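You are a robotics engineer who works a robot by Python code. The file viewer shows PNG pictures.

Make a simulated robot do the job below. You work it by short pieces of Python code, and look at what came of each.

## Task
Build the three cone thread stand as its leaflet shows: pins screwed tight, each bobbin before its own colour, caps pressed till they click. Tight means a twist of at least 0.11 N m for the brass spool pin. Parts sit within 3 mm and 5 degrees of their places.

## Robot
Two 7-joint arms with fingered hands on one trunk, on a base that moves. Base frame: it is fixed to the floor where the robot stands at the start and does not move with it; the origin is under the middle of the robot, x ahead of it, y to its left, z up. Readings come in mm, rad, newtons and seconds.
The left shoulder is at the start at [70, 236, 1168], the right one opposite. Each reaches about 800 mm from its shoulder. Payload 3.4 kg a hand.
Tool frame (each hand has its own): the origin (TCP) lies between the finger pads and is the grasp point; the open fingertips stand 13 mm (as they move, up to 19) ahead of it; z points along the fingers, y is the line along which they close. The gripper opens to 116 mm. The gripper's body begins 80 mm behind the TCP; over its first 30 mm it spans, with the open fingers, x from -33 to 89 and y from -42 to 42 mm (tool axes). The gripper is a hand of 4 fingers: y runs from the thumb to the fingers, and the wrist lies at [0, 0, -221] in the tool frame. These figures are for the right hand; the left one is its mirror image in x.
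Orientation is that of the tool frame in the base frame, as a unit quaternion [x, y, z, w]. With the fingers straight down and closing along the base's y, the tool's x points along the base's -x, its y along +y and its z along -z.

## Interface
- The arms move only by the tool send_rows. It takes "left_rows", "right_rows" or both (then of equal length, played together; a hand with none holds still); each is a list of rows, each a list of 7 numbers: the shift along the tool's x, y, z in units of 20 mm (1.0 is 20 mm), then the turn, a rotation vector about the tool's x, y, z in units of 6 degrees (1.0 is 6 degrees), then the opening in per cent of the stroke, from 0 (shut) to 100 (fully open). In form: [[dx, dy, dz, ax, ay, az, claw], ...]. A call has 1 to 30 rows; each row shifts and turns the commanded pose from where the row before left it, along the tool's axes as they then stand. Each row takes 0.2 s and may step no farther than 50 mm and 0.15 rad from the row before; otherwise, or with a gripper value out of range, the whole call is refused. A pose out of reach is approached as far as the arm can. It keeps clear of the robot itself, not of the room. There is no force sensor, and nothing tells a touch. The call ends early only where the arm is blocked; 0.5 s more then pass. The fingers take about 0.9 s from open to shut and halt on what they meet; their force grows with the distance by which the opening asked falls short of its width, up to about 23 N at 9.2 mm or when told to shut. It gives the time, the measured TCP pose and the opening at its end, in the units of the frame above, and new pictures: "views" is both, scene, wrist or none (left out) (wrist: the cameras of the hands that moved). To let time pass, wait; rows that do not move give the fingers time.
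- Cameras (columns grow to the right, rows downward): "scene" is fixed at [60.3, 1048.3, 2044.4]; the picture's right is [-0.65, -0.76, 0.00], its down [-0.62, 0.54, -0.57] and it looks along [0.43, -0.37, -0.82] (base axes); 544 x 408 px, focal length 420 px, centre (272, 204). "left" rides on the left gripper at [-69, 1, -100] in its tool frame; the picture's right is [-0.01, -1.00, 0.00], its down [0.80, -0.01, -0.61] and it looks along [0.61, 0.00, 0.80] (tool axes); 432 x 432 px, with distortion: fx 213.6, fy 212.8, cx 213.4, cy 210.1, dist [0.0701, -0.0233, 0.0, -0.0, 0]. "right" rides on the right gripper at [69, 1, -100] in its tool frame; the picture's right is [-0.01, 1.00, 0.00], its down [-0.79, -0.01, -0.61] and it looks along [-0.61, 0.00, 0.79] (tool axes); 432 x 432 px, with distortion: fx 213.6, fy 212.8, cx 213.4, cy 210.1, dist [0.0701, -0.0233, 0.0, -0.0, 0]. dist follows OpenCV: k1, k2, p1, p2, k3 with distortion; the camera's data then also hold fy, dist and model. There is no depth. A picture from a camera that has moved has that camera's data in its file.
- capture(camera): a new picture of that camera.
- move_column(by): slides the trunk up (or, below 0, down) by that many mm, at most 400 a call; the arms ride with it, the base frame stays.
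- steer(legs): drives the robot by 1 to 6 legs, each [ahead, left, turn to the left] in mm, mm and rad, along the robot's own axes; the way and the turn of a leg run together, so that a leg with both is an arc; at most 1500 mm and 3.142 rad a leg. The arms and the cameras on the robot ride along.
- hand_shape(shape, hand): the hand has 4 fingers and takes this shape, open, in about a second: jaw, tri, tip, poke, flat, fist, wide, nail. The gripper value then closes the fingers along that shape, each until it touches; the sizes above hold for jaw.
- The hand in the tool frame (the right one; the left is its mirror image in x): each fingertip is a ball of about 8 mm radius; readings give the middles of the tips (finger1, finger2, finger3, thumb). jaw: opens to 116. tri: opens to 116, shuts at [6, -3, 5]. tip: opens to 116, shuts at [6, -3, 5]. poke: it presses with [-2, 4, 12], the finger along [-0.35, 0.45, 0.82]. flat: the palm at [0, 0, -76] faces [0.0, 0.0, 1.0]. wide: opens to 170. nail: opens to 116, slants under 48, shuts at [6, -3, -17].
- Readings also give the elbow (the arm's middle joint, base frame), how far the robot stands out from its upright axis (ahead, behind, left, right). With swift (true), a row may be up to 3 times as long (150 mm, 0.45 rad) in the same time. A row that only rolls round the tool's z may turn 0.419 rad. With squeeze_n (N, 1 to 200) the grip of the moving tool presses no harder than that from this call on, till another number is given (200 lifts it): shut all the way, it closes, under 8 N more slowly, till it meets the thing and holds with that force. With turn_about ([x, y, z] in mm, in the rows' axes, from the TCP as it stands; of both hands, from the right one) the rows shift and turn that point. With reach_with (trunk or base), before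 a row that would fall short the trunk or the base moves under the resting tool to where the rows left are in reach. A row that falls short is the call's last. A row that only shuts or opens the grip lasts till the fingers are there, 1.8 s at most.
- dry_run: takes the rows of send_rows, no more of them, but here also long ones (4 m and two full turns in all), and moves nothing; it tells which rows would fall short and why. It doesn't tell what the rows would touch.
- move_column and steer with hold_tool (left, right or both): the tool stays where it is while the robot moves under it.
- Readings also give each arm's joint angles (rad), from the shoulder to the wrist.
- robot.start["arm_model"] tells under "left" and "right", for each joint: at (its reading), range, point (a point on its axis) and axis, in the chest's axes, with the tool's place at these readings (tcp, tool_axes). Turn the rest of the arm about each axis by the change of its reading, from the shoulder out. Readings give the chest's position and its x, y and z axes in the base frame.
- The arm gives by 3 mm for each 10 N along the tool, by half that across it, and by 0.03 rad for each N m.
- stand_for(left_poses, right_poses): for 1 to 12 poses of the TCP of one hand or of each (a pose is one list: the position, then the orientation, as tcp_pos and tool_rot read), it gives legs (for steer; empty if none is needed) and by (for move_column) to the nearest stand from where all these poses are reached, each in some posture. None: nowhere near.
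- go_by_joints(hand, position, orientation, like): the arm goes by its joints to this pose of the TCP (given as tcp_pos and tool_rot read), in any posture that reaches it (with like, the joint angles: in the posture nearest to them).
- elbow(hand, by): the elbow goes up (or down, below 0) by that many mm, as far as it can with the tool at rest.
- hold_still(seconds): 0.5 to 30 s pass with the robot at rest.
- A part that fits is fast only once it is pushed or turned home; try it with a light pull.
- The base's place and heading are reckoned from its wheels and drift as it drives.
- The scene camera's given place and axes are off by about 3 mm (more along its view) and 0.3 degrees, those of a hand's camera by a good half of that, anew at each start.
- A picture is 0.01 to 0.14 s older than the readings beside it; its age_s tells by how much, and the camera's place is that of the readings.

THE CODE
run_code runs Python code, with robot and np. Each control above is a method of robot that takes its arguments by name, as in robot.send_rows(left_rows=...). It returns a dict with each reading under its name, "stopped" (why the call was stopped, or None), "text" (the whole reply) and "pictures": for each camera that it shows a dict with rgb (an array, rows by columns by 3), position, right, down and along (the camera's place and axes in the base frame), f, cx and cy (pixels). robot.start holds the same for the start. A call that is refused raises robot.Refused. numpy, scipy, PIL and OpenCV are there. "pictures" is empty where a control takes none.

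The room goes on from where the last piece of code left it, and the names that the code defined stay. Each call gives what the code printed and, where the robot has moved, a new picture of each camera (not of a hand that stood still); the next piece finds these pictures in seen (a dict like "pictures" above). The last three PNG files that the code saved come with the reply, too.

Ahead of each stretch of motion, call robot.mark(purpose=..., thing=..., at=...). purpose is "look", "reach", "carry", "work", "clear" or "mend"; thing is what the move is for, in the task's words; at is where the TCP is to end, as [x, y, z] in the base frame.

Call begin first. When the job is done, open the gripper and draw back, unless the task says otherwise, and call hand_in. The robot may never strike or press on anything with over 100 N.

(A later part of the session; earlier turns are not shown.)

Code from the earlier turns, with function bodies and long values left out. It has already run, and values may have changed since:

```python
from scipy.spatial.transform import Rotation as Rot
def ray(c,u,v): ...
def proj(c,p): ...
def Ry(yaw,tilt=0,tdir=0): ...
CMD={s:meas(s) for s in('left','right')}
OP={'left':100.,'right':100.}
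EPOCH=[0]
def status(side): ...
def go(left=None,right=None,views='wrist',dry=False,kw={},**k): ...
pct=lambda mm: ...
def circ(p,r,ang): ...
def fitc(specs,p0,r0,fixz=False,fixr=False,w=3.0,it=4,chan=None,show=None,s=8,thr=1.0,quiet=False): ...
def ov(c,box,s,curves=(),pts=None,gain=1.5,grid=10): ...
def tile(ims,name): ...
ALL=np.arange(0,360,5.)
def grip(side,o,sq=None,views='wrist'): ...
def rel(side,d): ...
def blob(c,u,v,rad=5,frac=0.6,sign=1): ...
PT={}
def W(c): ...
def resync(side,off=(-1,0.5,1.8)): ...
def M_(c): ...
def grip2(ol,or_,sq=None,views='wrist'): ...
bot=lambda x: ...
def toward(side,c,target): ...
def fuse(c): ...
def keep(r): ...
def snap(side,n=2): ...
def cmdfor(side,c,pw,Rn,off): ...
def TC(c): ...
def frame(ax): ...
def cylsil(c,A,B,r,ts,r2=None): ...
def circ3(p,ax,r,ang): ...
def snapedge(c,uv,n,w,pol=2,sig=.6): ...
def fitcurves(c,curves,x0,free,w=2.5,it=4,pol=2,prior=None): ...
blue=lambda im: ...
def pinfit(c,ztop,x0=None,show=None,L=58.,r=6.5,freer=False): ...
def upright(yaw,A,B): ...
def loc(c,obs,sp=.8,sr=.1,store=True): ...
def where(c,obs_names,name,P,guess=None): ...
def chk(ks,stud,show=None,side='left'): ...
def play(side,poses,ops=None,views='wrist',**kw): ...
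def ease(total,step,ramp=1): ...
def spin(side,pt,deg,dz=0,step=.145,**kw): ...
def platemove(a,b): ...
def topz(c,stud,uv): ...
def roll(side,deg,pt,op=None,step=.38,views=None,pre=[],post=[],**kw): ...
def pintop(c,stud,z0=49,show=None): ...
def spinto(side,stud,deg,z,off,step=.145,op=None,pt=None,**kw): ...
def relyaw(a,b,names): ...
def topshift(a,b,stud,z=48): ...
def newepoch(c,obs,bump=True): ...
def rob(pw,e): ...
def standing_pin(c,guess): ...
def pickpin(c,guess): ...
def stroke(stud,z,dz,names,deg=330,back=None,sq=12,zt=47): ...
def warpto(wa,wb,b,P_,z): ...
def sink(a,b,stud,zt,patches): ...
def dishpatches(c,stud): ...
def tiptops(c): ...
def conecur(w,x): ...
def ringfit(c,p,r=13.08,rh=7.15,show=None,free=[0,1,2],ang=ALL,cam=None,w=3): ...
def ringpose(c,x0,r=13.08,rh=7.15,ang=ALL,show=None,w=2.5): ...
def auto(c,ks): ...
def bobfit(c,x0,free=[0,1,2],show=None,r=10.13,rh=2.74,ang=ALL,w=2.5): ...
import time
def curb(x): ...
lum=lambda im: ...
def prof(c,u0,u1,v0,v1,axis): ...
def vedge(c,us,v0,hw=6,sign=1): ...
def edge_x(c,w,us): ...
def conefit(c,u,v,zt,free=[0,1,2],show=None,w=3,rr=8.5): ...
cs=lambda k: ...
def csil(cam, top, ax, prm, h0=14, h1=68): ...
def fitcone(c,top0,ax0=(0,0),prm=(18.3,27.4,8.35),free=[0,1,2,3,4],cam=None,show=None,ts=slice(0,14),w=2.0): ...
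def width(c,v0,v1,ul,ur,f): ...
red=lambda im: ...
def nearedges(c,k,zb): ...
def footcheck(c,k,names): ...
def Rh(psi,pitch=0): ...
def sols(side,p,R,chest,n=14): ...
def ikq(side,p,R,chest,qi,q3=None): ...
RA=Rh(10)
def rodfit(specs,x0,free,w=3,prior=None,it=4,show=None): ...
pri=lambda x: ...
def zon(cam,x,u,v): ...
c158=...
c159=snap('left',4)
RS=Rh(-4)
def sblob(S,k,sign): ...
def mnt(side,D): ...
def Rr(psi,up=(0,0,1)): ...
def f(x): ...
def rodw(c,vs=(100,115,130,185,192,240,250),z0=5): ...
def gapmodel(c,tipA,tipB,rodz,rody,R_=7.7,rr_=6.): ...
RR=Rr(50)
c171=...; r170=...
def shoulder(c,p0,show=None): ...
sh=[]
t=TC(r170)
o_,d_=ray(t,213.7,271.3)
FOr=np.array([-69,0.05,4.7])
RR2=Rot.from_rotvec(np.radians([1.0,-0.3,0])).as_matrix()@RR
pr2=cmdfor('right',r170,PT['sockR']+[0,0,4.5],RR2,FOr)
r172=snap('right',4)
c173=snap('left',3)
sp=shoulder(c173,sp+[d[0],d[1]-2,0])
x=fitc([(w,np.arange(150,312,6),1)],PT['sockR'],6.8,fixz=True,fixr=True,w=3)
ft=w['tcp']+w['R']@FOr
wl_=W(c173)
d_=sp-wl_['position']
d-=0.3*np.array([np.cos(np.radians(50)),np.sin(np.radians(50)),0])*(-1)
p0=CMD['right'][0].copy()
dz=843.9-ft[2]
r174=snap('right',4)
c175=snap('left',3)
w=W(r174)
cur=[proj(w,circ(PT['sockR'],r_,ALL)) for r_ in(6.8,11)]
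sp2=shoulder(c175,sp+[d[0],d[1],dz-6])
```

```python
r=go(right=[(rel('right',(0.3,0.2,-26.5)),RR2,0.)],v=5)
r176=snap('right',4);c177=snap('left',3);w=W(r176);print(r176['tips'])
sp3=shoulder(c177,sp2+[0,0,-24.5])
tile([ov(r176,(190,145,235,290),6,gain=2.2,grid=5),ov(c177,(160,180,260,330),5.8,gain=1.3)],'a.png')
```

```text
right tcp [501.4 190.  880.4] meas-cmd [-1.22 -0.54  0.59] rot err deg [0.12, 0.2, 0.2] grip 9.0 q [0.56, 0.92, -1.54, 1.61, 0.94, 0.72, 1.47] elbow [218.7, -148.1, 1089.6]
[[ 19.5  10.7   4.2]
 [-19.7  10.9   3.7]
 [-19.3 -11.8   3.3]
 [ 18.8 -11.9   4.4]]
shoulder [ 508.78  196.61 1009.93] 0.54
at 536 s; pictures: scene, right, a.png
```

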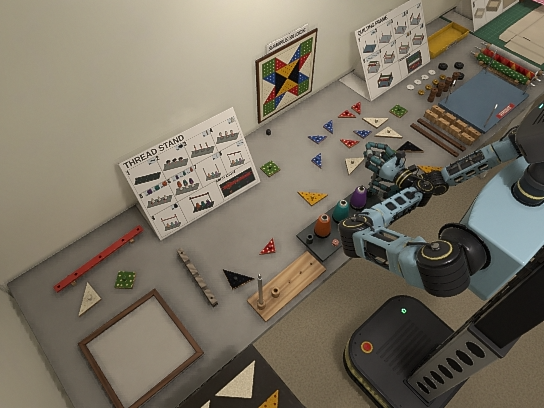

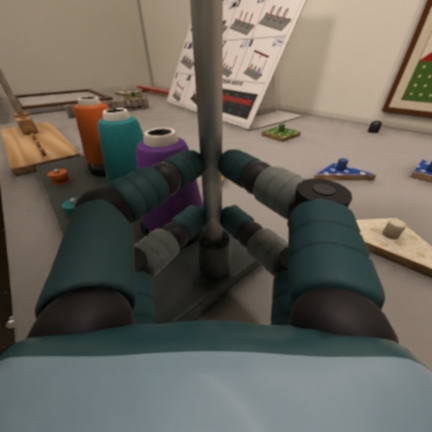

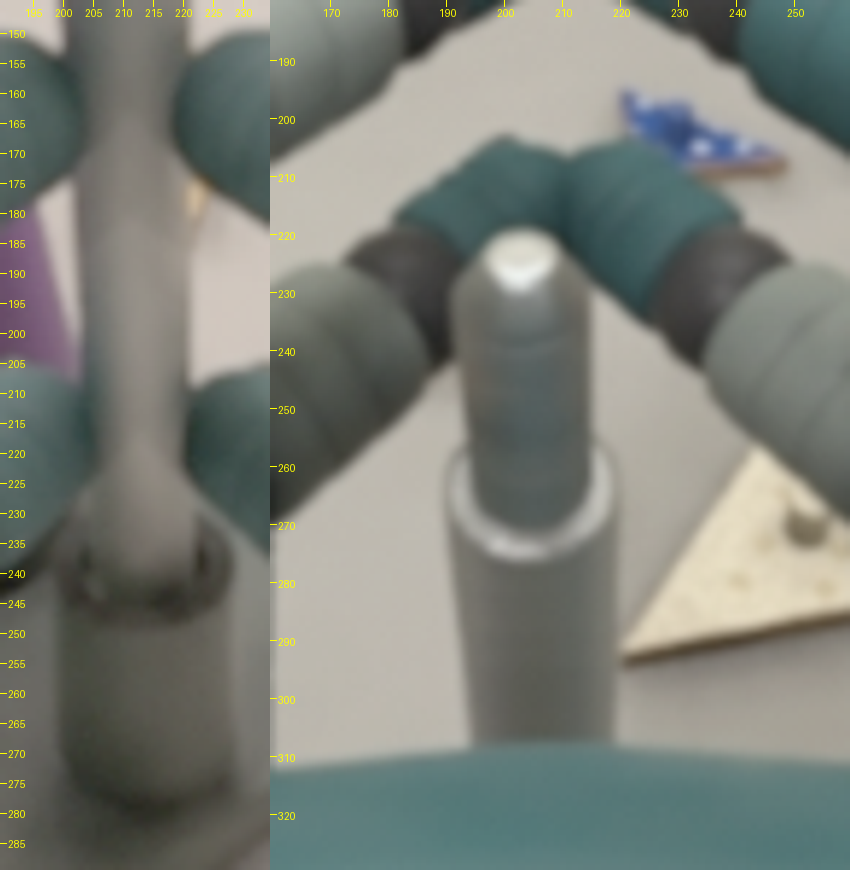

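```python
b0=blob(c177,203,224,9,.6)
robot.mark(purpose='work',thing='mast',at=[float(a) for a in rel('right',(0,0,-3))])
r=go(right=[(rel('right',(0,0,-3)),RR2,0.)],v=3)
c178=snap('left',3);b1=blob(c178,203,226,9,.6);wl_=W(c178);print(b0,b1)
for b in(b0,b1):
    o_,d_=ray(wl_,*b);print(o_+d_*(506-o_[0])/d_[0])
```

```text
right tcp [502.4 191.8 880.7] meas-cmd [-0.22  1.26  3.89] rot err deg [0.19, 0.05, 0.2] grip 9.0 q [0.56, 0.92, -1.55, 1.6, 0.94, 0.73, 1.47] elbow [217.1, -147.3, 1089.3]
(202.79193045341623, 224.78172083848168) (204.6813521229291, 223.1048920065257)
[ 506.    199.21 1032.78]
[ 506.    198.57 1033.49]
at 537 s; pictures: scene, right
```

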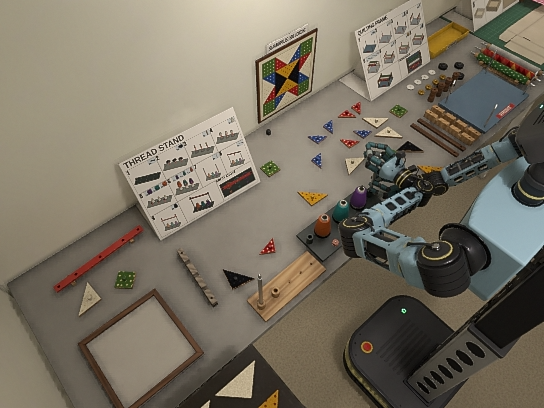

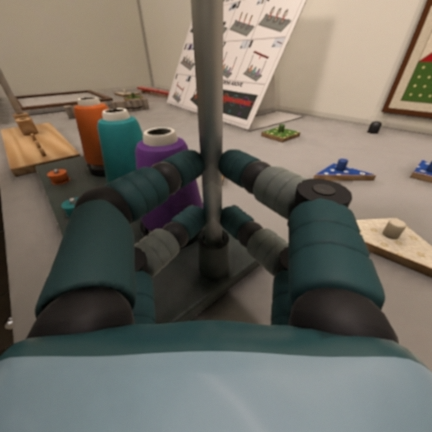

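```python
robot.mark(purpose='clear',thing='mast',at=[430,200,1000])
r=go(right=[(rel('right',(0,0,2.5)),RR2,pct(28))],left=[(CMD['left'][0],RS,pct(40))],v=3,views=None)
r=grip2(pct(40),pct(28),views=None)
wr=[(CMD['right'][0]-RR2[:,2]*70+[0,0,4],RR2,pct(30)),(np.array([385,50,960.]),RR,pct(30))]
wl=[(rel('left',(-100,7,-8)),RS,pct(36))]
r=go(left=wl,right=wr,dry=True)
if 'short' not in r['text']:
    r=go(left=wl,right=wr,v=22,blend=30)
    c179=snap('left',3);r180=snap('right',3)
```

```text
left tcp [ 556.   192.2 1011.7] meas-cmd [-0.84  1.59 -1.2 ] rot err deg [0.0, 0.08, 0.11] grip 38.4 q [0.93, 0.03, -1.76, 1.57, -0.65, -1.59, -2.97] elbow [336.2, 508.2, 1081.9]
right tcp [501.9 192.1 879.6] meas-cmd [-0.72  1.56  0.29] rot err deg [0.19, 0.23, 0.12] grip 29.4 q [0.56, 0.92, -1.54, 1.6, 0.94, 0.72, 1.47] elbow [219.6, -145.1, 1088.5]
left tcp [ 556.8  191.9 1013. ] meas-cmd [-0.04  1.29  0.1 ] rot err deg [0.0, 0.08, 0.11] grip 38.9 q [0.93, 0.03, -1.76, 1.57, -0.65, -1.59, -2.97] elbow [336.2, 508.2, 1081.9]
right tcp [501.9 192.1 879.5] meas-cmd [-0.72  1.56  0.19] rot err deg [0.09, 0.27, 0.02] grip 29.8 q [0.56, 0.92, -1.54, 1.6, 0.94, 0.72, 1.47] elbow [219.6, -145.1, 1088.5]
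8 rows
every row is in reach
left fingertips at the last pose, as now bent (base frame): [[464.0, 227.0, 1024.0], [464.0, 227.0, 986.0], [460.0, 171.0, 986.0], [460.0, 171.0, 1023.0]]
right fingertips at the last pose, as now bent (base frame): [[405.0, 40.0, 980.0], [405.0, 40.0, 942.0], [371.0, 67.0, 942.0], [371.0, 67.0, 980.0]]
left tcp [ 456.9  199.4 1005. ] meas-cmd [0.06 1.79 0.1 ] rot err deg [0.01, 0.16, 0.11] grip 35.4 q [0.86, 0.02, -1.91, 1.77, -0.73, -1.87, -3.01] elbow [320.1, 503.0, 1063.6]
right tcp [385.5  50.8 961.1] meas-cmd [0.5 0.8 1.1] rot err deg [-0.04, -0.11, -0.02] grip 30.4 q [0.44, 1.58, -1.61, 2.02, 0.78, 0.98, 1.57] elbow [127.7, -221.1, 1225.9]
at 542 s; pictures: scene, right, left
```

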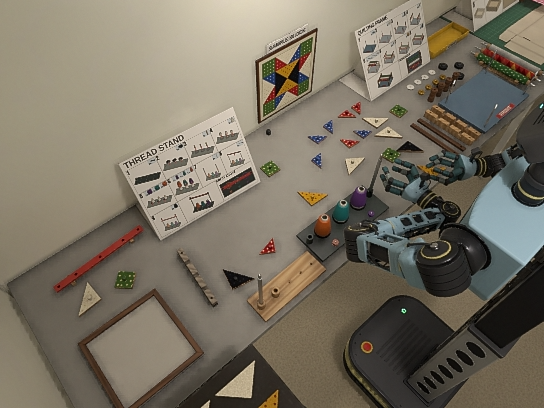

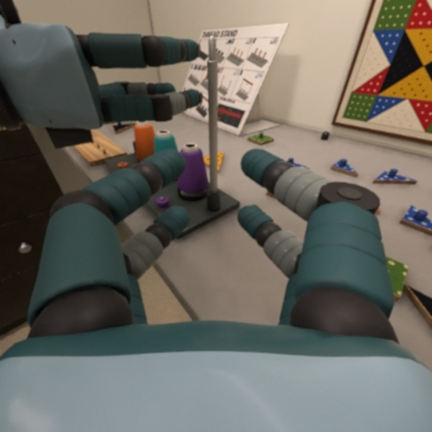

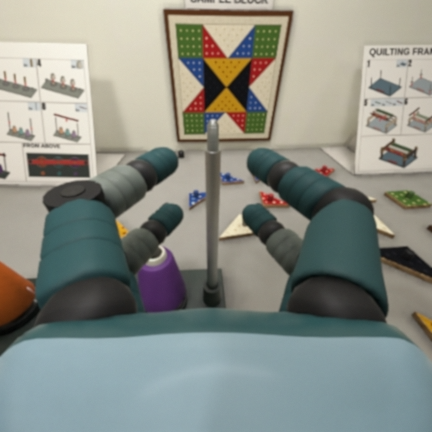

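```python
MB=np.array([441.8,758.5,898.]);pg=rob(MB,EPOCH[0])-RA@np.array([0,0.6,5.6])
wl=[(np.array([420,300,985.]),Rh(-2),pct(30)),(np.array([392,640,930.]),Rh(8),pct(28)),(pg-RA[:,2]*42,RA,pct(28))]
r=go(left=wl+[(pg,RA,pct(24))],dry=True)
if 'short' not in r['text']:
    robot.mark(purpose='reach',thing='mast',at=[float(a) for a in pg])
    r=go(left=wl,v=42,blend=50)
    c181=snap('left',4);w=W(c181)
    cur=[proj(w,circ([*P,843],r_,ALL)) for P in(MB[:2],[442.2,701.6]) for r_ in(7.3,12.6)]+[proj(w,circ([*MB[:2],812.7],12.6,ALL))]
    ov(c181,(180,195,320,290),9,cur,gain=1.4,grid=5).save('a.png')
```

```text
18 rows
every row is in reach
left fingertips at the last pose, as now bent (base frame): [[438.0, 785.0, 917.0], [438.0, 786.0, 879.0], [448.0, 733.0, 879.0], [447.0, 734.0, 916.0]]
left tcp [395.6 750.9 897.5] meas-cmd [-0.78  1.14 -0.5 ] rot err deg [0.24, 0.1, -0.02] grip 26.7 q [0.59, 1.44, -2.04, 1.81, -1.31, -1.53, -1.95] elbow [146.9, 791.8, 1189.4]
at 546 s; pictures: scene, right, left, a.png
```

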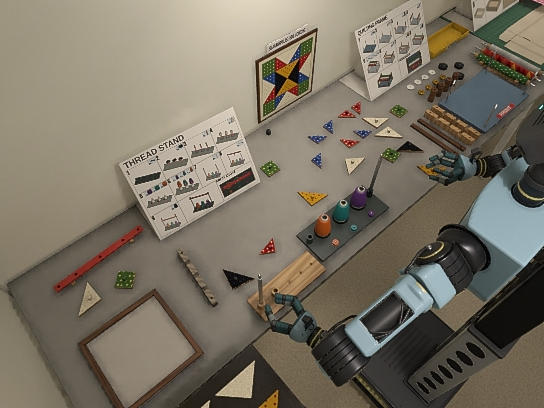

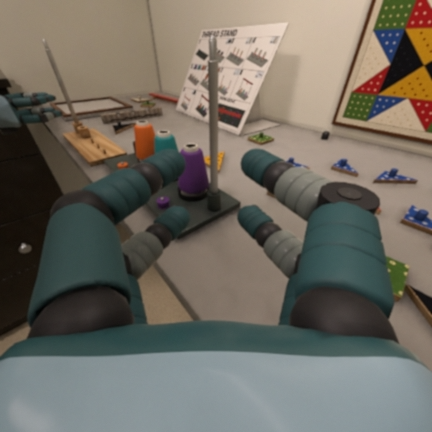

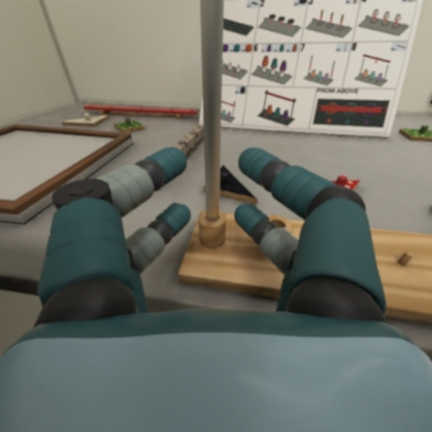

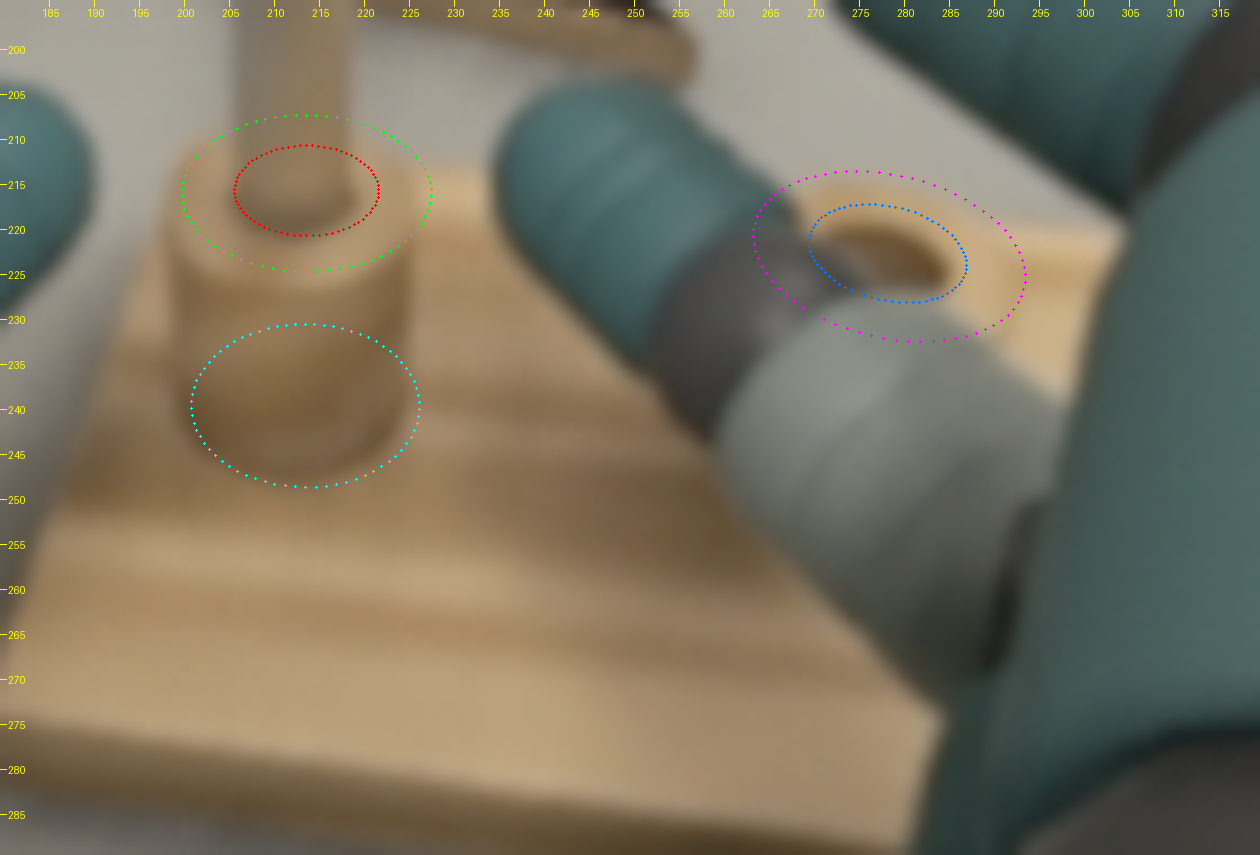

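```python
MB=np.array([441.6,760.0,898.]);pg=cmdfor('left',c181,MB,RA,[0,0.6,5.8])
r=go(left=[(pg-RA[:,2]*14,RA,pct(26)),(pg,RA,pct(23))],v=14,blend=8)
c182=snap('left',4);w=W(c182);VS=(40,70,100,130,190,225)
for c in(c158,c159,c182): rodw(c,VS)
print(w['R'].T@(MB-w['tcp']))
def collar(c,P):
    w_=W(c);u0=int(round(proj(w_,[*P,842])[0]));v0=int(proj(w_,[*P,842])[1]);prof(c,u0-3,u0+4,v0+2,min(v0+38,308),'v');return w_
for c,P in((c158,[442.2,701.6]),(c181,MB[:2]),(c182,MB[:2])): collar(c,P)
ov(c182,(180,225,245,295),12,[proj(w,circ([*MB[:2],z],r_,ALL)) for z,r_ in((842,7),(842,12.6),(814,12.6))],gain=1.4,grid=5).save('a.png')
```

```text
left tcp [437.3 757.5 898.2] meas-cmd [-0.74  0.63 -0.59] rot err deg [0.24, 0.1, -0.34] grip 22.7 q [0.64, 1.42, -1.97, 1.76, -1.27, -1.42, -1.94] elbow [154.4, 792.9, 1185.0]
v,x,y,dw [(40, -69, -0.1, -0.04), (70, -59, -0.16, -0.42), (100, -48, -0.16, -0.65), (130, -35, -0.08, -0.58), (190, 0, -0.08, -0.41), (225, 28, 0.14, 0.45)]
v,x,y,dw [(40, -69, 0.8, 0.88), (70, -59, 0.89, 0.48), (100, -48, 0.87, 0.57), (130, -35, 0.89, 0.34), (190, 0, 0.97, -0.03), (225, 28, 0.97, 0.03)]
v,x,y,dw [(40, -69, 0.86, -0.56), (70, -59, 0.08, 2.98), (100, -48, 0.76, -0.67), (130, -35, 0.62, -0.88), (190, 0, 0.39, -0.09), (225, 28, 0.46, -0.29)]
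[0.09 1.56 5.78]
277:88 278:85 279:79 280:71 281:65 282:64 283:76 284:94 285:106 286:111 287:114 288:116 289:117 290:115 291:104 292:91 293:83 294:80 295:75 296:70 297:66 298:64 299:62 300:61 301:60 302:58 303:57 304:56 305:56 306:58 307:67
218:75 219:68 220:72 221:87 222:102 223:110 224:113 225:114 226:110 227:99 228:93 229:93 230:93 231:93 232:92 233:89 234:85 235:81 236:78 237:75 238:72 239:70 240:67 241:67 242:68 243:71 244:71 245:71 246:69 247:68 248:74 249:86 250:94 251:98 252:103 253:109
254:84 255:78 256:71 257:64 258:60 259:64 260:78 261:91 262:96 263:98 264:99 265:100 266:101 267:100 268:95 269:92 270:93 271:95 272:96 273:96 274:94 275:89 276:84 277:79 278:76 279:74 280:72 281:69 282:65 283:63 284:64 285:66 286:66 287:65 288:63 289:65
at 548 s; pictures: scene, right, left, a.png
```

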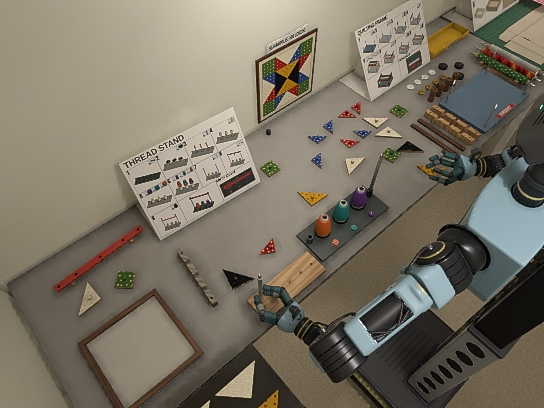

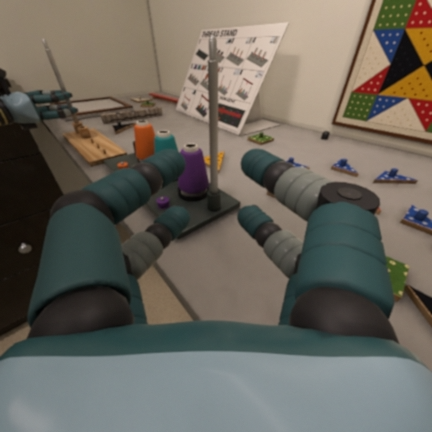

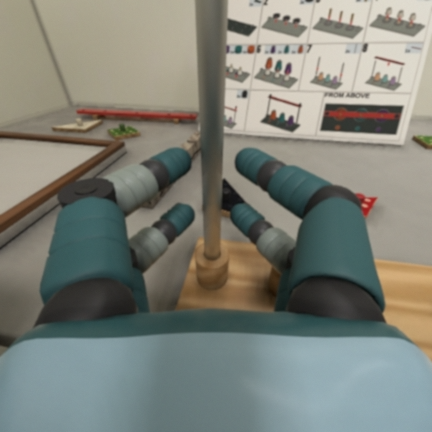

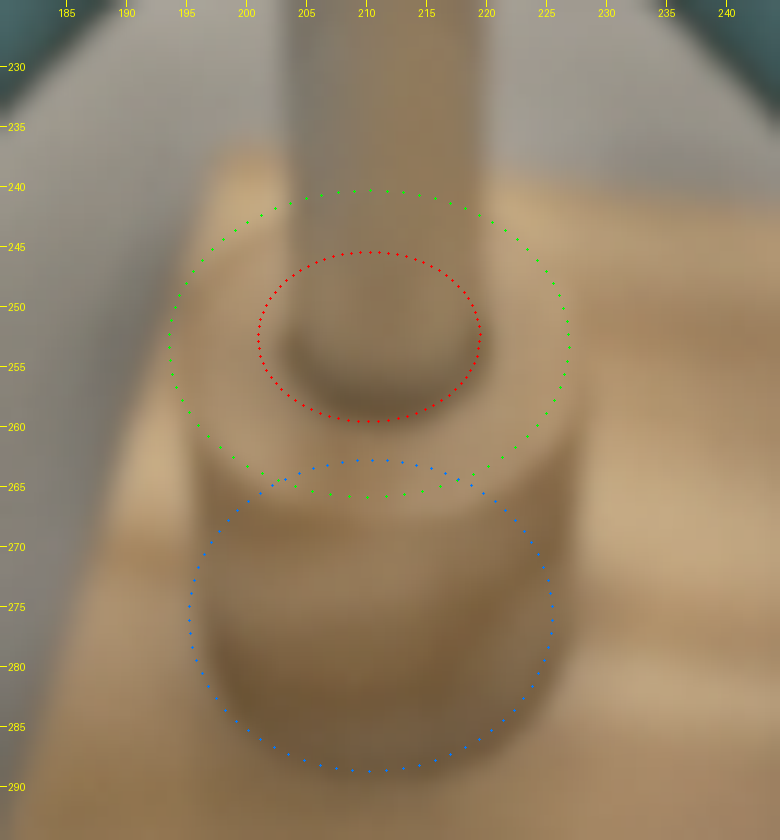

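```python
r=grip('left',0,sq=7,views=None);time.sleep(.7)
c183=snap('left',4);print(c183['tips']);rodw(c183,VS);tp=c183['tips']
for dl in(-3,-1.5,0,1.5,3): print(dl,gapmodel(c183,tp[0],tp[3],4.7+dl,.6),gapmodel(c183,tp[1],tp[2],4.7+dl,.6))
tile([ov(c183,(188,145,233,235),10,gain=2.2,grid=5),ov(c159,(188,145,233,235),10,gain=2.2,grid=5)],'a.png')
```

```text
left tcp [437.5 757.4 898.1] meas-cmd [-0.54  0.53 -0.69] rot err deg [0.32, 0.11, -0.1] grip 8.3 q [0.64, 1.42, -1.97, 1.76, -1.27, -1.42, -1.94] elbow [154.4, 792.9, 1185.0]
[[-17.9  12.2   4.5]
 [ 18.4  11.9   4.6]
 [ 19.6 -10.9   3.5]
 [-18.5 -10.9   3.3]]
v,x,y,dw [(40, -69, 0.49, -0.22), (70, -59, -0.08, 2.36), (100, -48, 0.42, -0.41), (130, -35, 0.3, -0.68), (190, 0, 0.18, -0.09), (225, 28, 0.43, 4.27)]
-3 20.8 17.3
-1.5 18.9 15.8
0 17.1 14.2
1.5 15.5 12.8
3 14.5 11.8
at 549 s; pictures: scene, left, a.png
```

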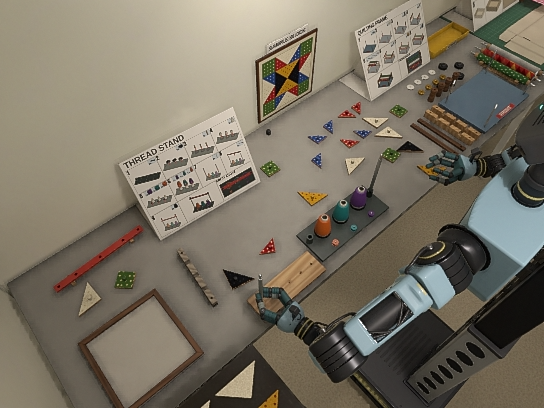

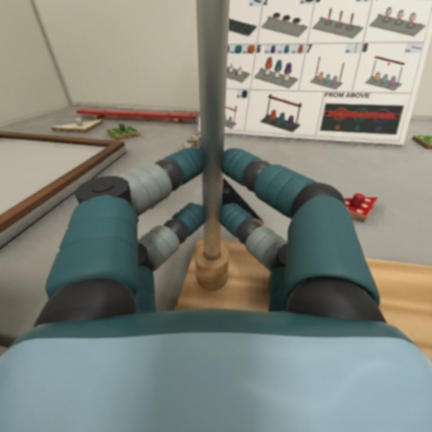

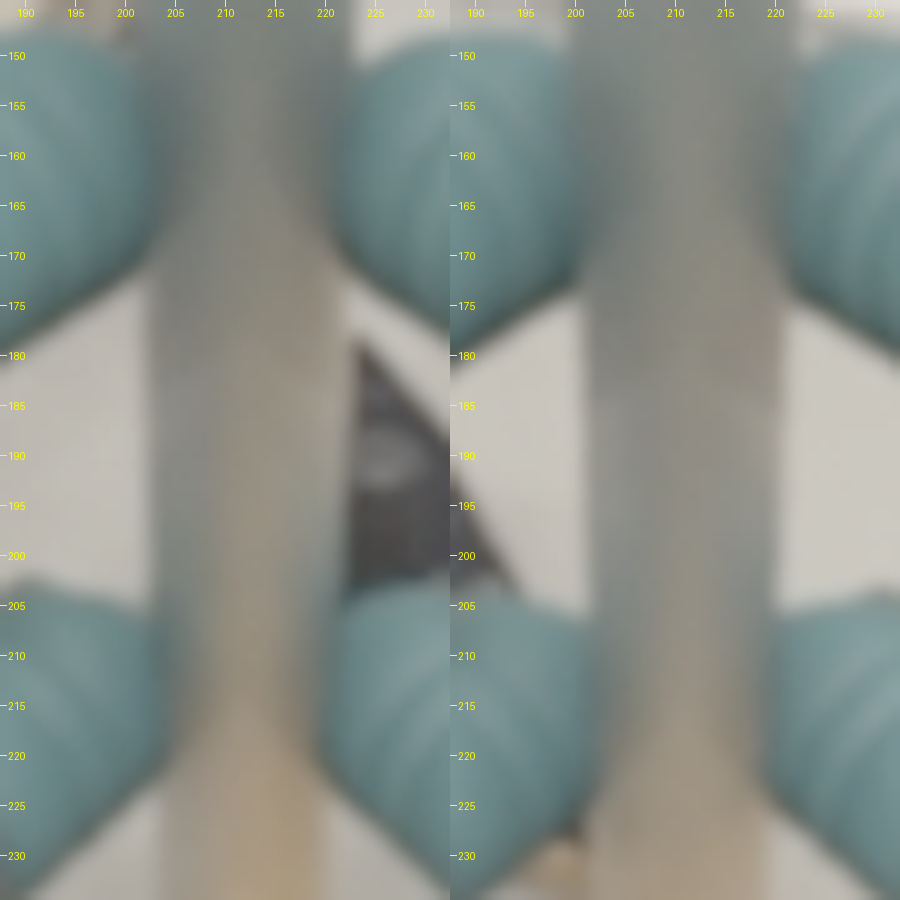

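```python
robot.mark(purpose='carry',thing='mast',at=[504,493,897])
r=go(left=[(rel('left',(0,0,42)),RA,0.)],v=10)
c184=snap('left',4);print(c184['tips']);rodw(c184,VS);prof(c184,209,216,274,296,'v')
tile([ov(c184,(188,145,233,235),10,gain=2.2,grid=5),ov(c184,(188,235,233,310),12,gain=1.5,grid=5)],'a.png')
```

```text
left tcp [438.5 758.6 942. ] meas-cmd [0.46 1.73 1.21] rot err deg [-0.07, -0.09, -0.18] grip 8.8 q [0.67, 1.57, -1.93, 1.93, -1.29, -1.35, -1.98] elbow [129.1, 801.6, 1219.9]
[[-17.9  12.2   4.5]
 [ 18.4  11.9   4.6]
 [ 19.6 -10.9   3.5]
 [-18.5 -10.9   3.3]]
v,x,y,dw [(40, -69, 0.51, -0.22), (70, -59, 0.02, 2.14), (100, -48, 0.6, -0.63), (130, -35, -0.44, -4.2), (190, 0, 0.49, -0.63), (225, 28, 1.2, 2.31)]
274:98 275:98 276:98 277:97 278:96 279:94 280:87 281:69 282:47 283:37 284:40 285:45 286:47 287:47 288:46 289:45 290:43 291:43 292:54 293:82 294:109 295:121
at 551 s; pictures: scene, right, left, a.png
```

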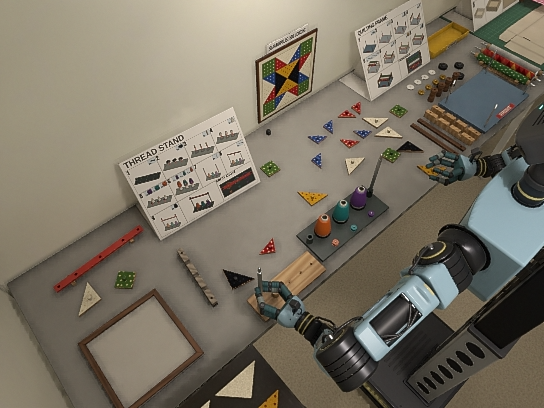

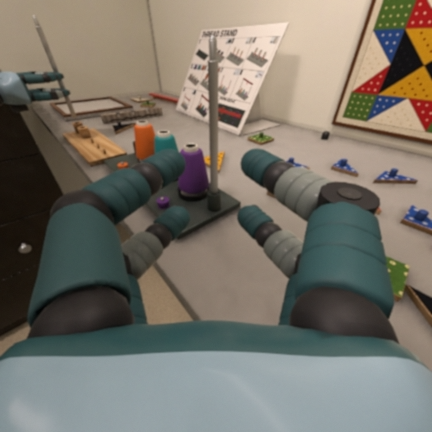

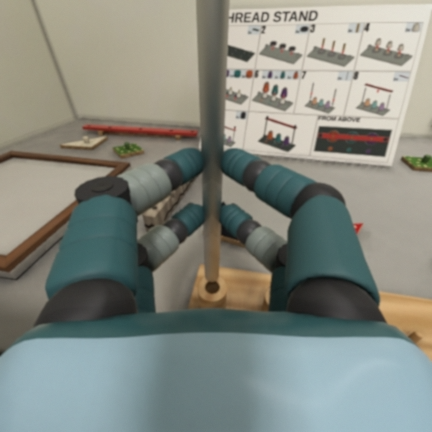

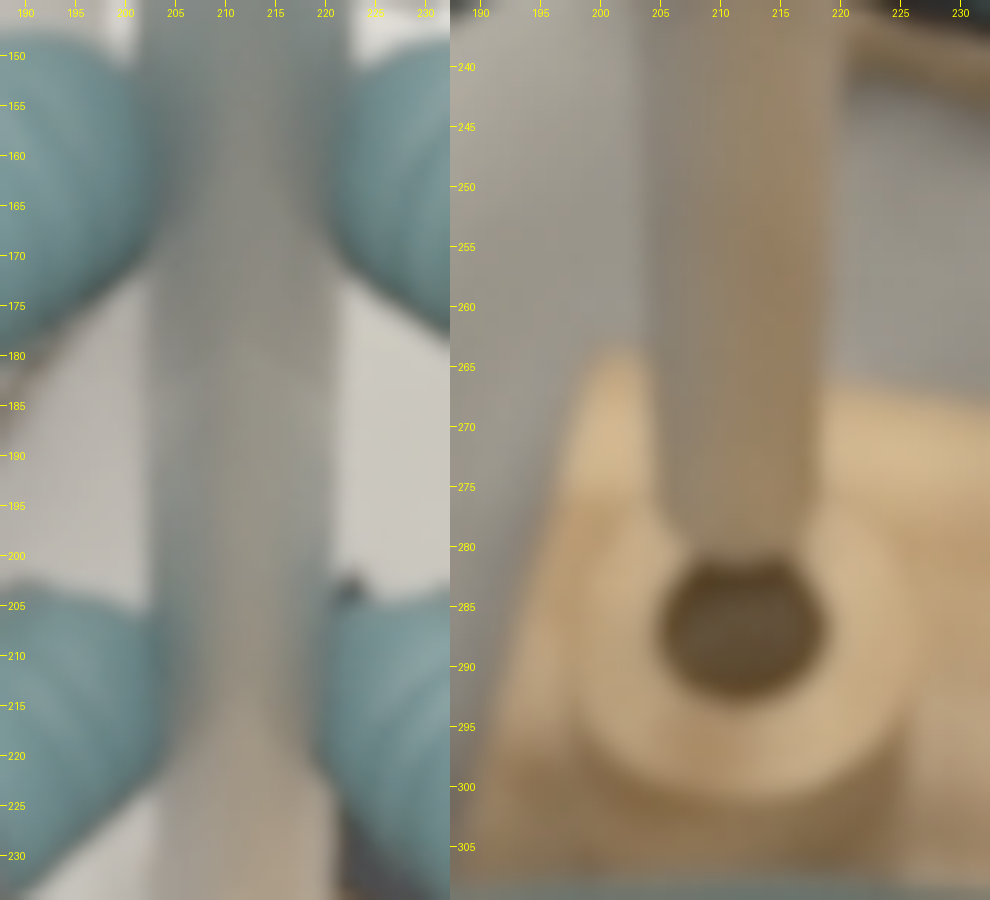

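```python
import inspect
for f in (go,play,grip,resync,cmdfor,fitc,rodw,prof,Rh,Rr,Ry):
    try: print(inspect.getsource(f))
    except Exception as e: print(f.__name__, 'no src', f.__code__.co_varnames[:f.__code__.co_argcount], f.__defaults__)
status()
print(CMD['left'][0], OP)
```

```text
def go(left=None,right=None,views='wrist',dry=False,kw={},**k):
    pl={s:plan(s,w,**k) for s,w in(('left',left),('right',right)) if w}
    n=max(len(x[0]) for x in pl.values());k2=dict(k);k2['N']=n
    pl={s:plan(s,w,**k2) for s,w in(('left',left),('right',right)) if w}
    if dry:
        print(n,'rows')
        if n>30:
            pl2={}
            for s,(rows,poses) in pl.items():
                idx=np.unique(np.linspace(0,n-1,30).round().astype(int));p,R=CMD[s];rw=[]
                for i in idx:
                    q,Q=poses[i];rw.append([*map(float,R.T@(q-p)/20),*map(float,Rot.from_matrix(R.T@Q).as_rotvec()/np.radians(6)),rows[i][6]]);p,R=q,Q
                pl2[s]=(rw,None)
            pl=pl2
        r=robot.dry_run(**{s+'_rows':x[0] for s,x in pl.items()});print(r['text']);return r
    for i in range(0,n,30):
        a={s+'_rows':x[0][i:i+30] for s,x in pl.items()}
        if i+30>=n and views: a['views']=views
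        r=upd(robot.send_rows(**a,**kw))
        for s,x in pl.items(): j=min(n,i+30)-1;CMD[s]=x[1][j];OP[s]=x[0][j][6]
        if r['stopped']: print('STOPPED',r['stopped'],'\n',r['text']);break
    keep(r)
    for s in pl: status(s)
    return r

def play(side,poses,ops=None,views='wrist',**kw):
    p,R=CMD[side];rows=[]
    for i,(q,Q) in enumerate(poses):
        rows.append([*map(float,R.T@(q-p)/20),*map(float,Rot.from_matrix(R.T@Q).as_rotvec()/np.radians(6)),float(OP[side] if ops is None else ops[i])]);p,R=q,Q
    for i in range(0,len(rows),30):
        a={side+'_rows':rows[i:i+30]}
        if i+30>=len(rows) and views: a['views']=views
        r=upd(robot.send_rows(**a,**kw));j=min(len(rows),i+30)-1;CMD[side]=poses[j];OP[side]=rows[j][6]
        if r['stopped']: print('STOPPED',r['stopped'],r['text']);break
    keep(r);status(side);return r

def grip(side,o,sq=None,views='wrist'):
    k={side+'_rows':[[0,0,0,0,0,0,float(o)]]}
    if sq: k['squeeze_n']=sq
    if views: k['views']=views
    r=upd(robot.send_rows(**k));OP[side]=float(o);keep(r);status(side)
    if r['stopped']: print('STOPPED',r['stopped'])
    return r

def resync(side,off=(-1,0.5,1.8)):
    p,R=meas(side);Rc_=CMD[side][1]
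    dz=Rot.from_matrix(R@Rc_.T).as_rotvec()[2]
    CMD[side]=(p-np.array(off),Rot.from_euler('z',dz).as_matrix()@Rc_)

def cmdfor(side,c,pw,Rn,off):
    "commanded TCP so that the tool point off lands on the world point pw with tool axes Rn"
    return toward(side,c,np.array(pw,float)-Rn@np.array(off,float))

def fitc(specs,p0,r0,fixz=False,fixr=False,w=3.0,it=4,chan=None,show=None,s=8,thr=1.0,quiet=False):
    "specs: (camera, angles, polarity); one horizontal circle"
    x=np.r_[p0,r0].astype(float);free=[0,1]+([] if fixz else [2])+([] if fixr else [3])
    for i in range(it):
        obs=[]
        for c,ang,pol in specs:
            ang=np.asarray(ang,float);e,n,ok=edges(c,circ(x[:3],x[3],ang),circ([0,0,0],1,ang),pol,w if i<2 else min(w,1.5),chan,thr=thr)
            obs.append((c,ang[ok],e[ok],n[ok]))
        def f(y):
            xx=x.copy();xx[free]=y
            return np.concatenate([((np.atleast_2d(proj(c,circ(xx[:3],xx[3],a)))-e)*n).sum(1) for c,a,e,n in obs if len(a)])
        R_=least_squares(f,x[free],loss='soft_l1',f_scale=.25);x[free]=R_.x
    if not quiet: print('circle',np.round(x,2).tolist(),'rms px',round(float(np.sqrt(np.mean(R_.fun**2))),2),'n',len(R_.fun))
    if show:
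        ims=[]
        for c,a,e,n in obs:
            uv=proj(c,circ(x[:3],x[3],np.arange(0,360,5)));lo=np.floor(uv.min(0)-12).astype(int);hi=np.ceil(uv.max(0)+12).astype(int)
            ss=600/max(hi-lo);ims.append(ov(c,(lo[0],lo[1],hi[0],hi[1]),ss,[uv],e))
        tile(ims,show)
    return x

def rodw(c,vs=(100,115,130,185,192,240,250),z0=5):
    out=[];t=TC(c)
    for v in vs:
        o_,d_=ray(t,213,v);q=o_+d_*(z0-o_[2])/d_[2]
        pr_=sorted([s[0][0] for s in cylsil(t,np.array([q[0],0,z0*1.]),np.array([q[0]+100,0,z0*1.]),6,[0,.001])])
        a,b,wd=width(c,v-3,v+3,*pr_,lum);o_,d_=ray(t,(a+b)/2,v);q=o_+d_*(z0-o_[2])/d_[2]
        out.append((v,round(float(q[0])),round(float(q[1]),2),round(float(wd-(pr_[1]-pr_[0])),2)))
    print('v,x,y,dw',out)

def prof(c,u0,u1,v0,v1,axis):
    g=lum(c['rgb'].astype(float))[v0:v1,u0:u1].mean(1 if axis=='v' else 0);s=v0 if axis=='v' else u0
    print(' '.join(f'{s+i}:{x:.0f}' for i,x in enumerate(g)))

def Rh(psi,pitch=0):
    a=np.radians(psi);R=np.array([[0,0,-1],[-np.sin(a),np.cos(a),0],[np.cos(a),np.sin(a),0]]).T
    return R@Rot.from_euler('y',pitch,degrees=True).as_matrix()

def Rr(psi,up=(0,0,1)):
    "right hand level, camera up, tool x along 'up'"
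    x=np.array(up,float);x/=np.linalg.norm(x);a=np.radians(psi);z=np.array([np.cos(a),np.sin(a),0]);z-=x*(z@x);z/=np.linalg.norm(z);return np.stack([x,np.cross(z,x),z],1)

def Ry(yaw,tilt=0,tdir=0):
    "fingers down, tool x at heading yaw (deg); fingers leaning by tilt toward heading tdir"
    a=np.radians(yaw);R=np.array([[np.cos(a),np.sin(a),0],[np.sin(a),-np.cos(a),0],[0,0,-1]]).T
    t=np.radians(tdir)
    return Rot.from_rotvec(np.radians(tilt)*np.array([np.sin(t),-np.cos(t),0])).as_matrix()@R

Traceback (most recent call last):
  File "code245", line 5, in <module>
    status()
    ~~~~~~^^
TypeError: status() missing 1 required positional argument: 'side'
at 551 s; pictures: none, as the robot has not moved
```

```python
status('left');print(CMD['left'][0], OP)
```

```text
left tcp [438.5 758.6 942. ] meas-cmd [0.46 1.73 1.21] rot err deg [-0.07, -0.09, -0.18] grip 8.8 q [0.67, 1.57, -1.93, 1.93, -1.29, -1.35, -1.98] elbow [129.1, 801.6, 1219.9]
[438.04 756.87 940.79] {'left': 0.0, 'right': 25.862068965517242}
at 551 s; pictures: none, as the robot has not moved
```

```python
from PIL import Image
Image.fromarray(c184['rgb']).resize((864,864),Image.BICUBIC).save('a.png')
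print({k:np.round(v,1).tolist() for k,v in PT.items()})
```

```text
{'cFL': [551.2, 509.3, 812.8], 'cFR': [550.7, 179.7, 812.8], 'cNL': [426.4, 508.5, 812.8], 'cNR': [423.6, 181.6, 812.8], 'cream': [638.1, 74.1, 808.3], 'dishB': [957.0, -89.9, 806.3], 'peg1': [445.0, 432.4, 829.7], 'peg2': [444.0, 344.7, 829.7], 'peg3': [443.0, 256.9, 829.8], 'sl2': [880.6, 219.2, 837.6], 'sockL': [508.6, 491.6, 844.0], 'sockR': [505.2, 196.2, 844.0], 'stud1': [507.9, 431.7, 831.2], 'stud2': [506.9, 343.9, 831.2], 'stud3': [505.9, 256.2, 831.2], 'yellow': [400.6, -121.4, 806.6], 'pin1': [442.4, 551.2, 872.7], 'pin2': [441.8, 598.9, 872.7], 'pin3': [441.2, 646.9, 872.7], 'top1': [507.9, 431.7, 876.8], 'top2': [506.9, 343.9, 876.8], 'top3': [505.9, 256.2, 876.8]}
at 551 s; pictures: a.png
```

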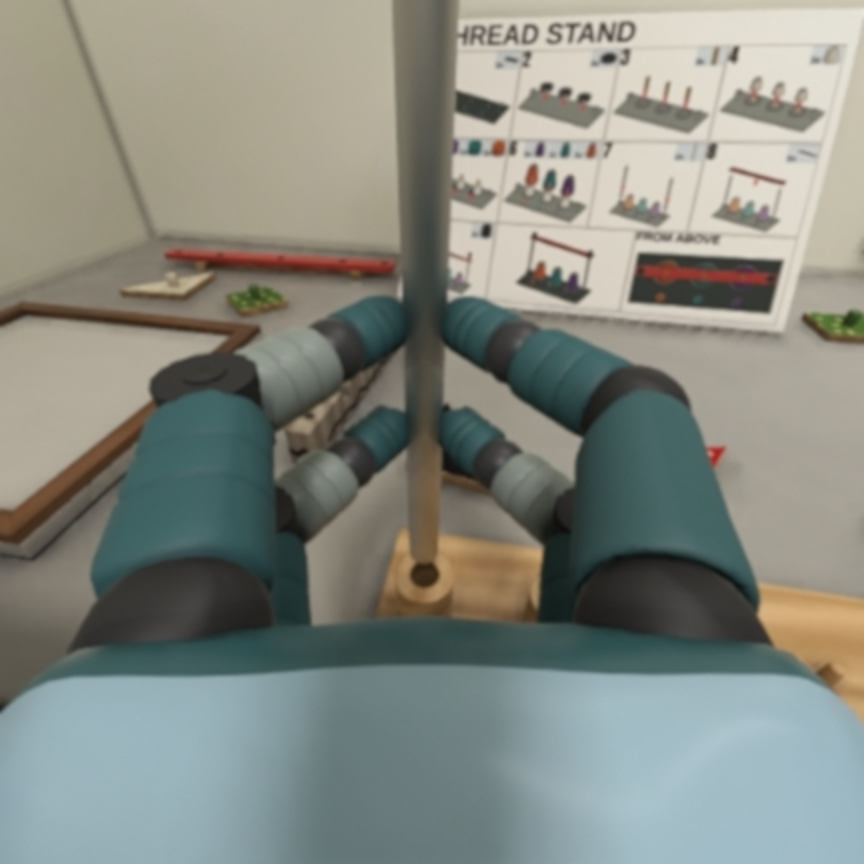

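```python
RB=Rh(-25);FOOT=np.array([84.5,0.6,4.8])
tgt=np.array([508.5,491.6,853.])-RB@FOOT
print(tgt)
p0=CMD['left'][0]
robot.mark(purpose='carry',thing='mast',at=[float(x) for x in tgt])
wp=[(p0+[10,-40,10],Rh(5),0.),(tgt+[-8,35,10],Rh(-21),0.),(tgt-[0.5,0.5,1.0],RB,0.)]
go(left=wp,dry=True,v=20,w=.05)
r=go(left=wp,v=20,w=.05)
c185=snap('left');Image.fromarray(c185['rgb']).resize((864,864),Image.BICUBIC).save('a.png');rodw(c185)
```

```text
[503.9  493.08 937.5 ]
16 rows
every row is in reach
left fingertips at the last pose, as now bent (base frame): [[513.0, 503.0, 955.0], [513.0, 503.0, 917.0], [502.0, 483.0, 917.0], [502.0, 483.0, 955.0]]
left tcp [503.7 492.9 935.6] meas-cmd [ 0.3   0.32 -0.9 ] rot err deg [0.24, -0.05, -0.08] grip 8.9 q [0.89, 1.21, -1.98, 1.98, -1.48, -1.01, -2.2] elbow [207.3, 770.1, 1163.8]
v,x,y,dw [(100, -48, 0.13, -0.33), (115, -42, 0.62, -2.39), (130, -35, 0.18, -0.64), (185, -4, 0.23, -0.59), (192, 1, 0.31, -0.67), (240, 42, 0.32, -0.42), (250, 53, 0.36, -0.29)]
at 555 s; pictures: scene, right, left, a.png
```

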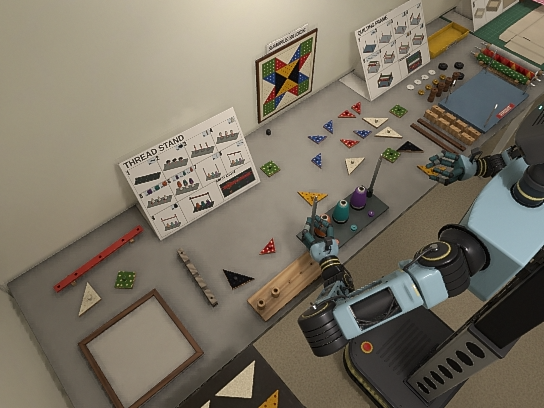

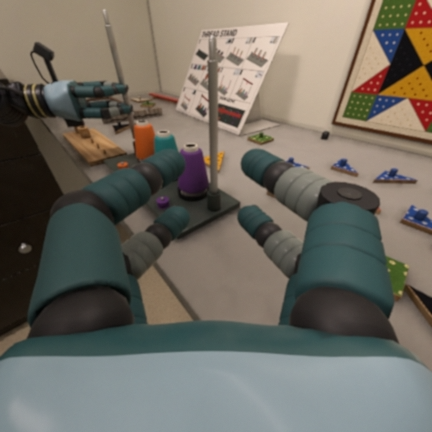

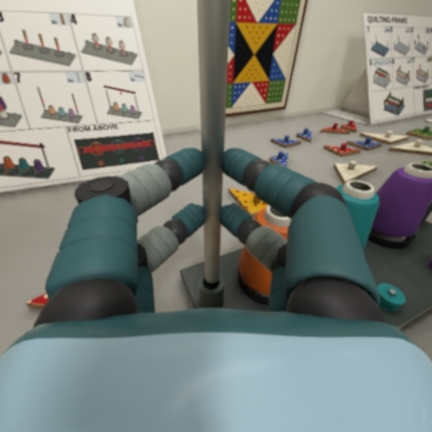

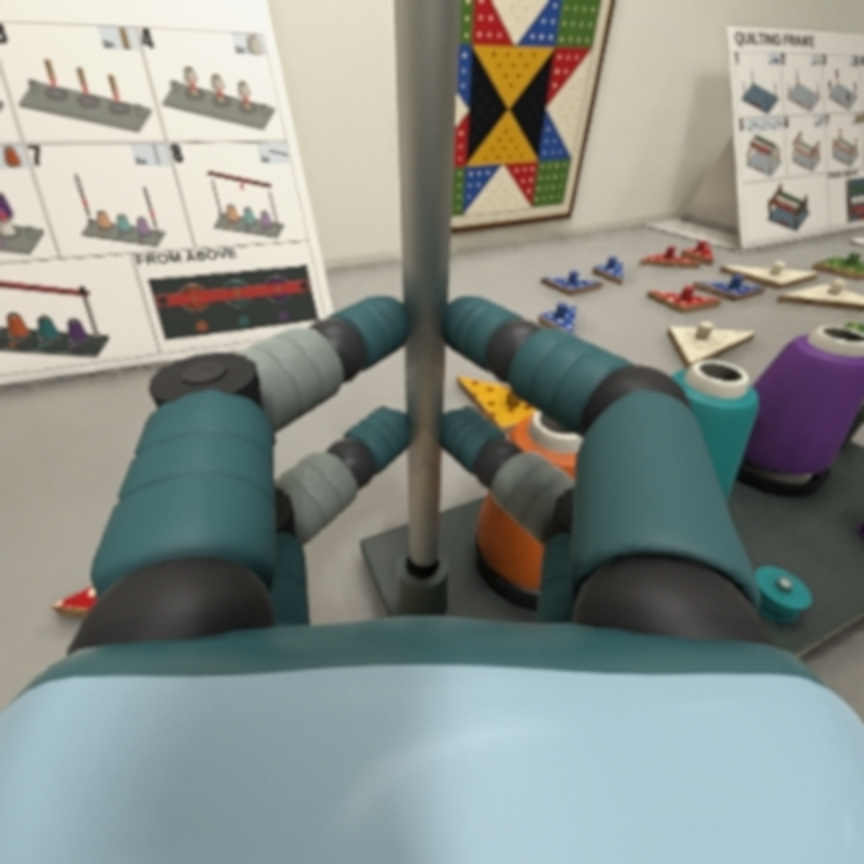

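```python
c185=snap('left',4)
m=M_(c185)
im=Image.fromarray(c185['rgb']).crop((186,258,238,310)).resize((936,936),Image.BICUBIC);im=Image.fromarray(np.clip(np.array(im)*1.6,0,255).astype(np.uint8));im.save('a.png')
# near arc of bore
d=m['position']-PT['sockL'];a0=np.degrees(np.arctan2(d[1],d[0]));print(a0)
for half in (60,85):
    x=fitc([(m,a0+np.arange(-half,half+1,8),1)],PT['sockL'],6.8,fixz=True,fixr=True,w=3,show='b.png')
    print('tool',c185['R'].T@(x[:3]-c185['tcp']))
prof(c185,210,214,272,296,'v');prof(c184,210,214,272,290,'v')
prof(c185,198,226,284,287,'u');prof(c185,198,226,274,278,'u');prof(c185,194,228,296,302,'u')
```

```text
155.26035540709395
circle [508.28, 492.39, 844.0, 6.8] rms px 0.13 n 16
tool [91.91  1.06  4.98]
circle [508.28, 492.4, 844.0, 6.8] rms px 0.13 n 22
tool [91.91  1.06  4.97]
272:75 273:74 274:73 275:73 276:72 277:70 278:69 279:67 280:65 281:59 282:46 283:26 284:9 285:7 286:6 287:8 288:15 289:30 290:43 291:47 292:47 293:43 294:37 295:34
272:97 273:98 274:98 275:99 276:98 277:97 278:96 279:93 280:87 281:71 282:48 283:36 284:40 285:45 286:48 287:47 288:46 289:45
198:84 199:85 200:83 201:80 202:70 203:51 204:30 205:17 206:11 207:11 208:9 209:9 210:9 211:8 212:7 213:6 214:5 215:5 216:9 217:22 218:43 219:62 220:73 221:76 222:73 223:69 224:66 225:65
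198:79 199:79 200:79 201:78 202:77 203:73 204:75 205:84 206:88 207:89 208:87 209:84 210:80 211:75 212:70 213:64 214:59 215:55 216:51 217:50 218:54 219:65 220:70 221:70 222:69 223:69 224:68 225:67
194:77 195:76 196:75 197:73 198:70 199:62 200:54 201:50 202:47 203:44 204:43 205:41 206:40 207:39 208:37 209:35 210:35 211:34 212:32 213:31 214:31 215:29 216:29 217:28 218:27 219:26 220:26 221:27 222:31 223:42 224:56 225:62 226:62 227:62
at 555 s; pictures: a.png, b.png
```

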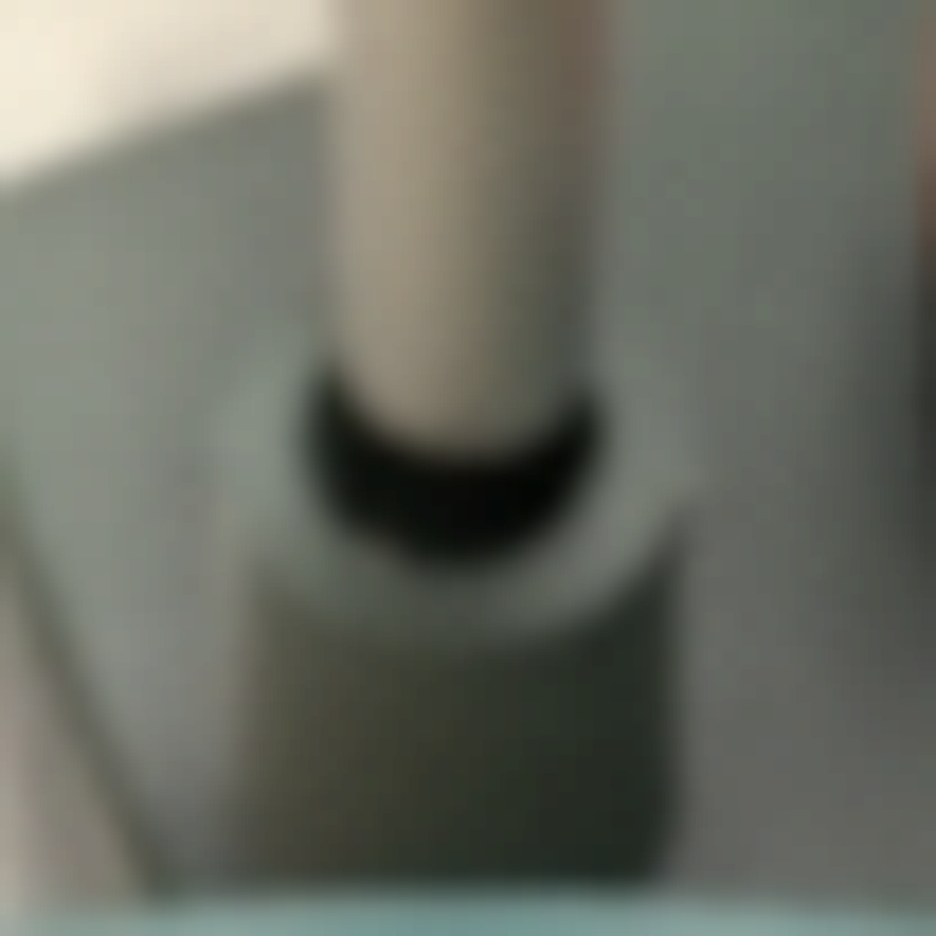

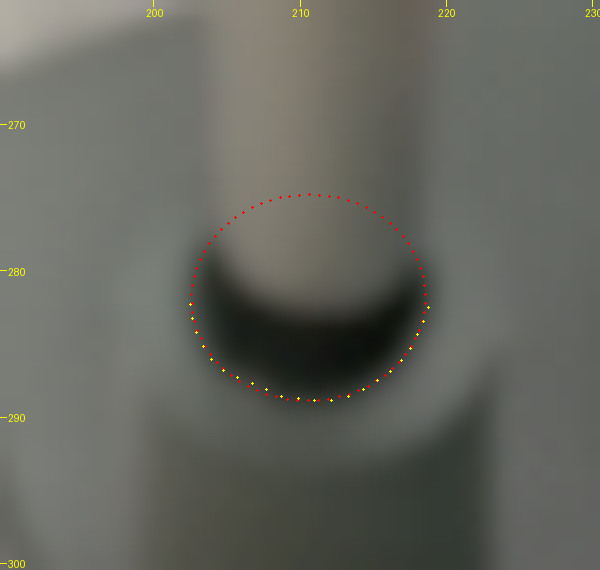

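```python
p0=CMD['left'][0];e=RB@np.array([0,0.6,0.1])
play('left',[(p0+e+[0,0,-2],RB),(p0+e+[0,0,-5.5],RB),(p0+e+[0,0,-9],RB),(p0+e+[0,0,-12],RB),(p0+e+[0,0,-14],RB)],ops=[0]*5)
c186=snap('left',3);rodw(c186)
im=Image.fromarray(c186['rgb']).crop((150,130,280,310)).resize((650,900),Image.BICUBIC);im=Image.fromarray(np.clip(np.array(im)*1.4,0,255).astype(np.uint8));im.save('a.png')
prof(c186,210,214,268,292,'v')
```

```text
left tcp [504.6 494.8 922.9] meas-cmd [0.86 1.71 0.4 ] rot err deg [0.14, -0.11, 0.01] grip 8.7 q [0.86, 1.17, -1.98, 1.93, -1.5, -1.04, -2.18] elbow [212.0, 768.4, 1152.0]
v,x,y,dw [(100, -48, -0.48, 2.13), (115, -42, 0.13, -0.77), (130, -35, 0.13, -0.42), (185, -4, 0.22, -0.61), (192, 1, 0.33, -0.69), (240, 42, 0.4, -0.52), (250, 53, 0.48, -0.35)]
268:65 269:63 270:60 271:58 272:55 273:51 274:46 275:42 276:37 277:35 278:35 279:40 280:47 281:52 282:52 283:48 284:43 285:40 286:39 287:38 288:37 289:36 290:36 291:36
at 556 s; pictures: scene, right, left, a.png
```

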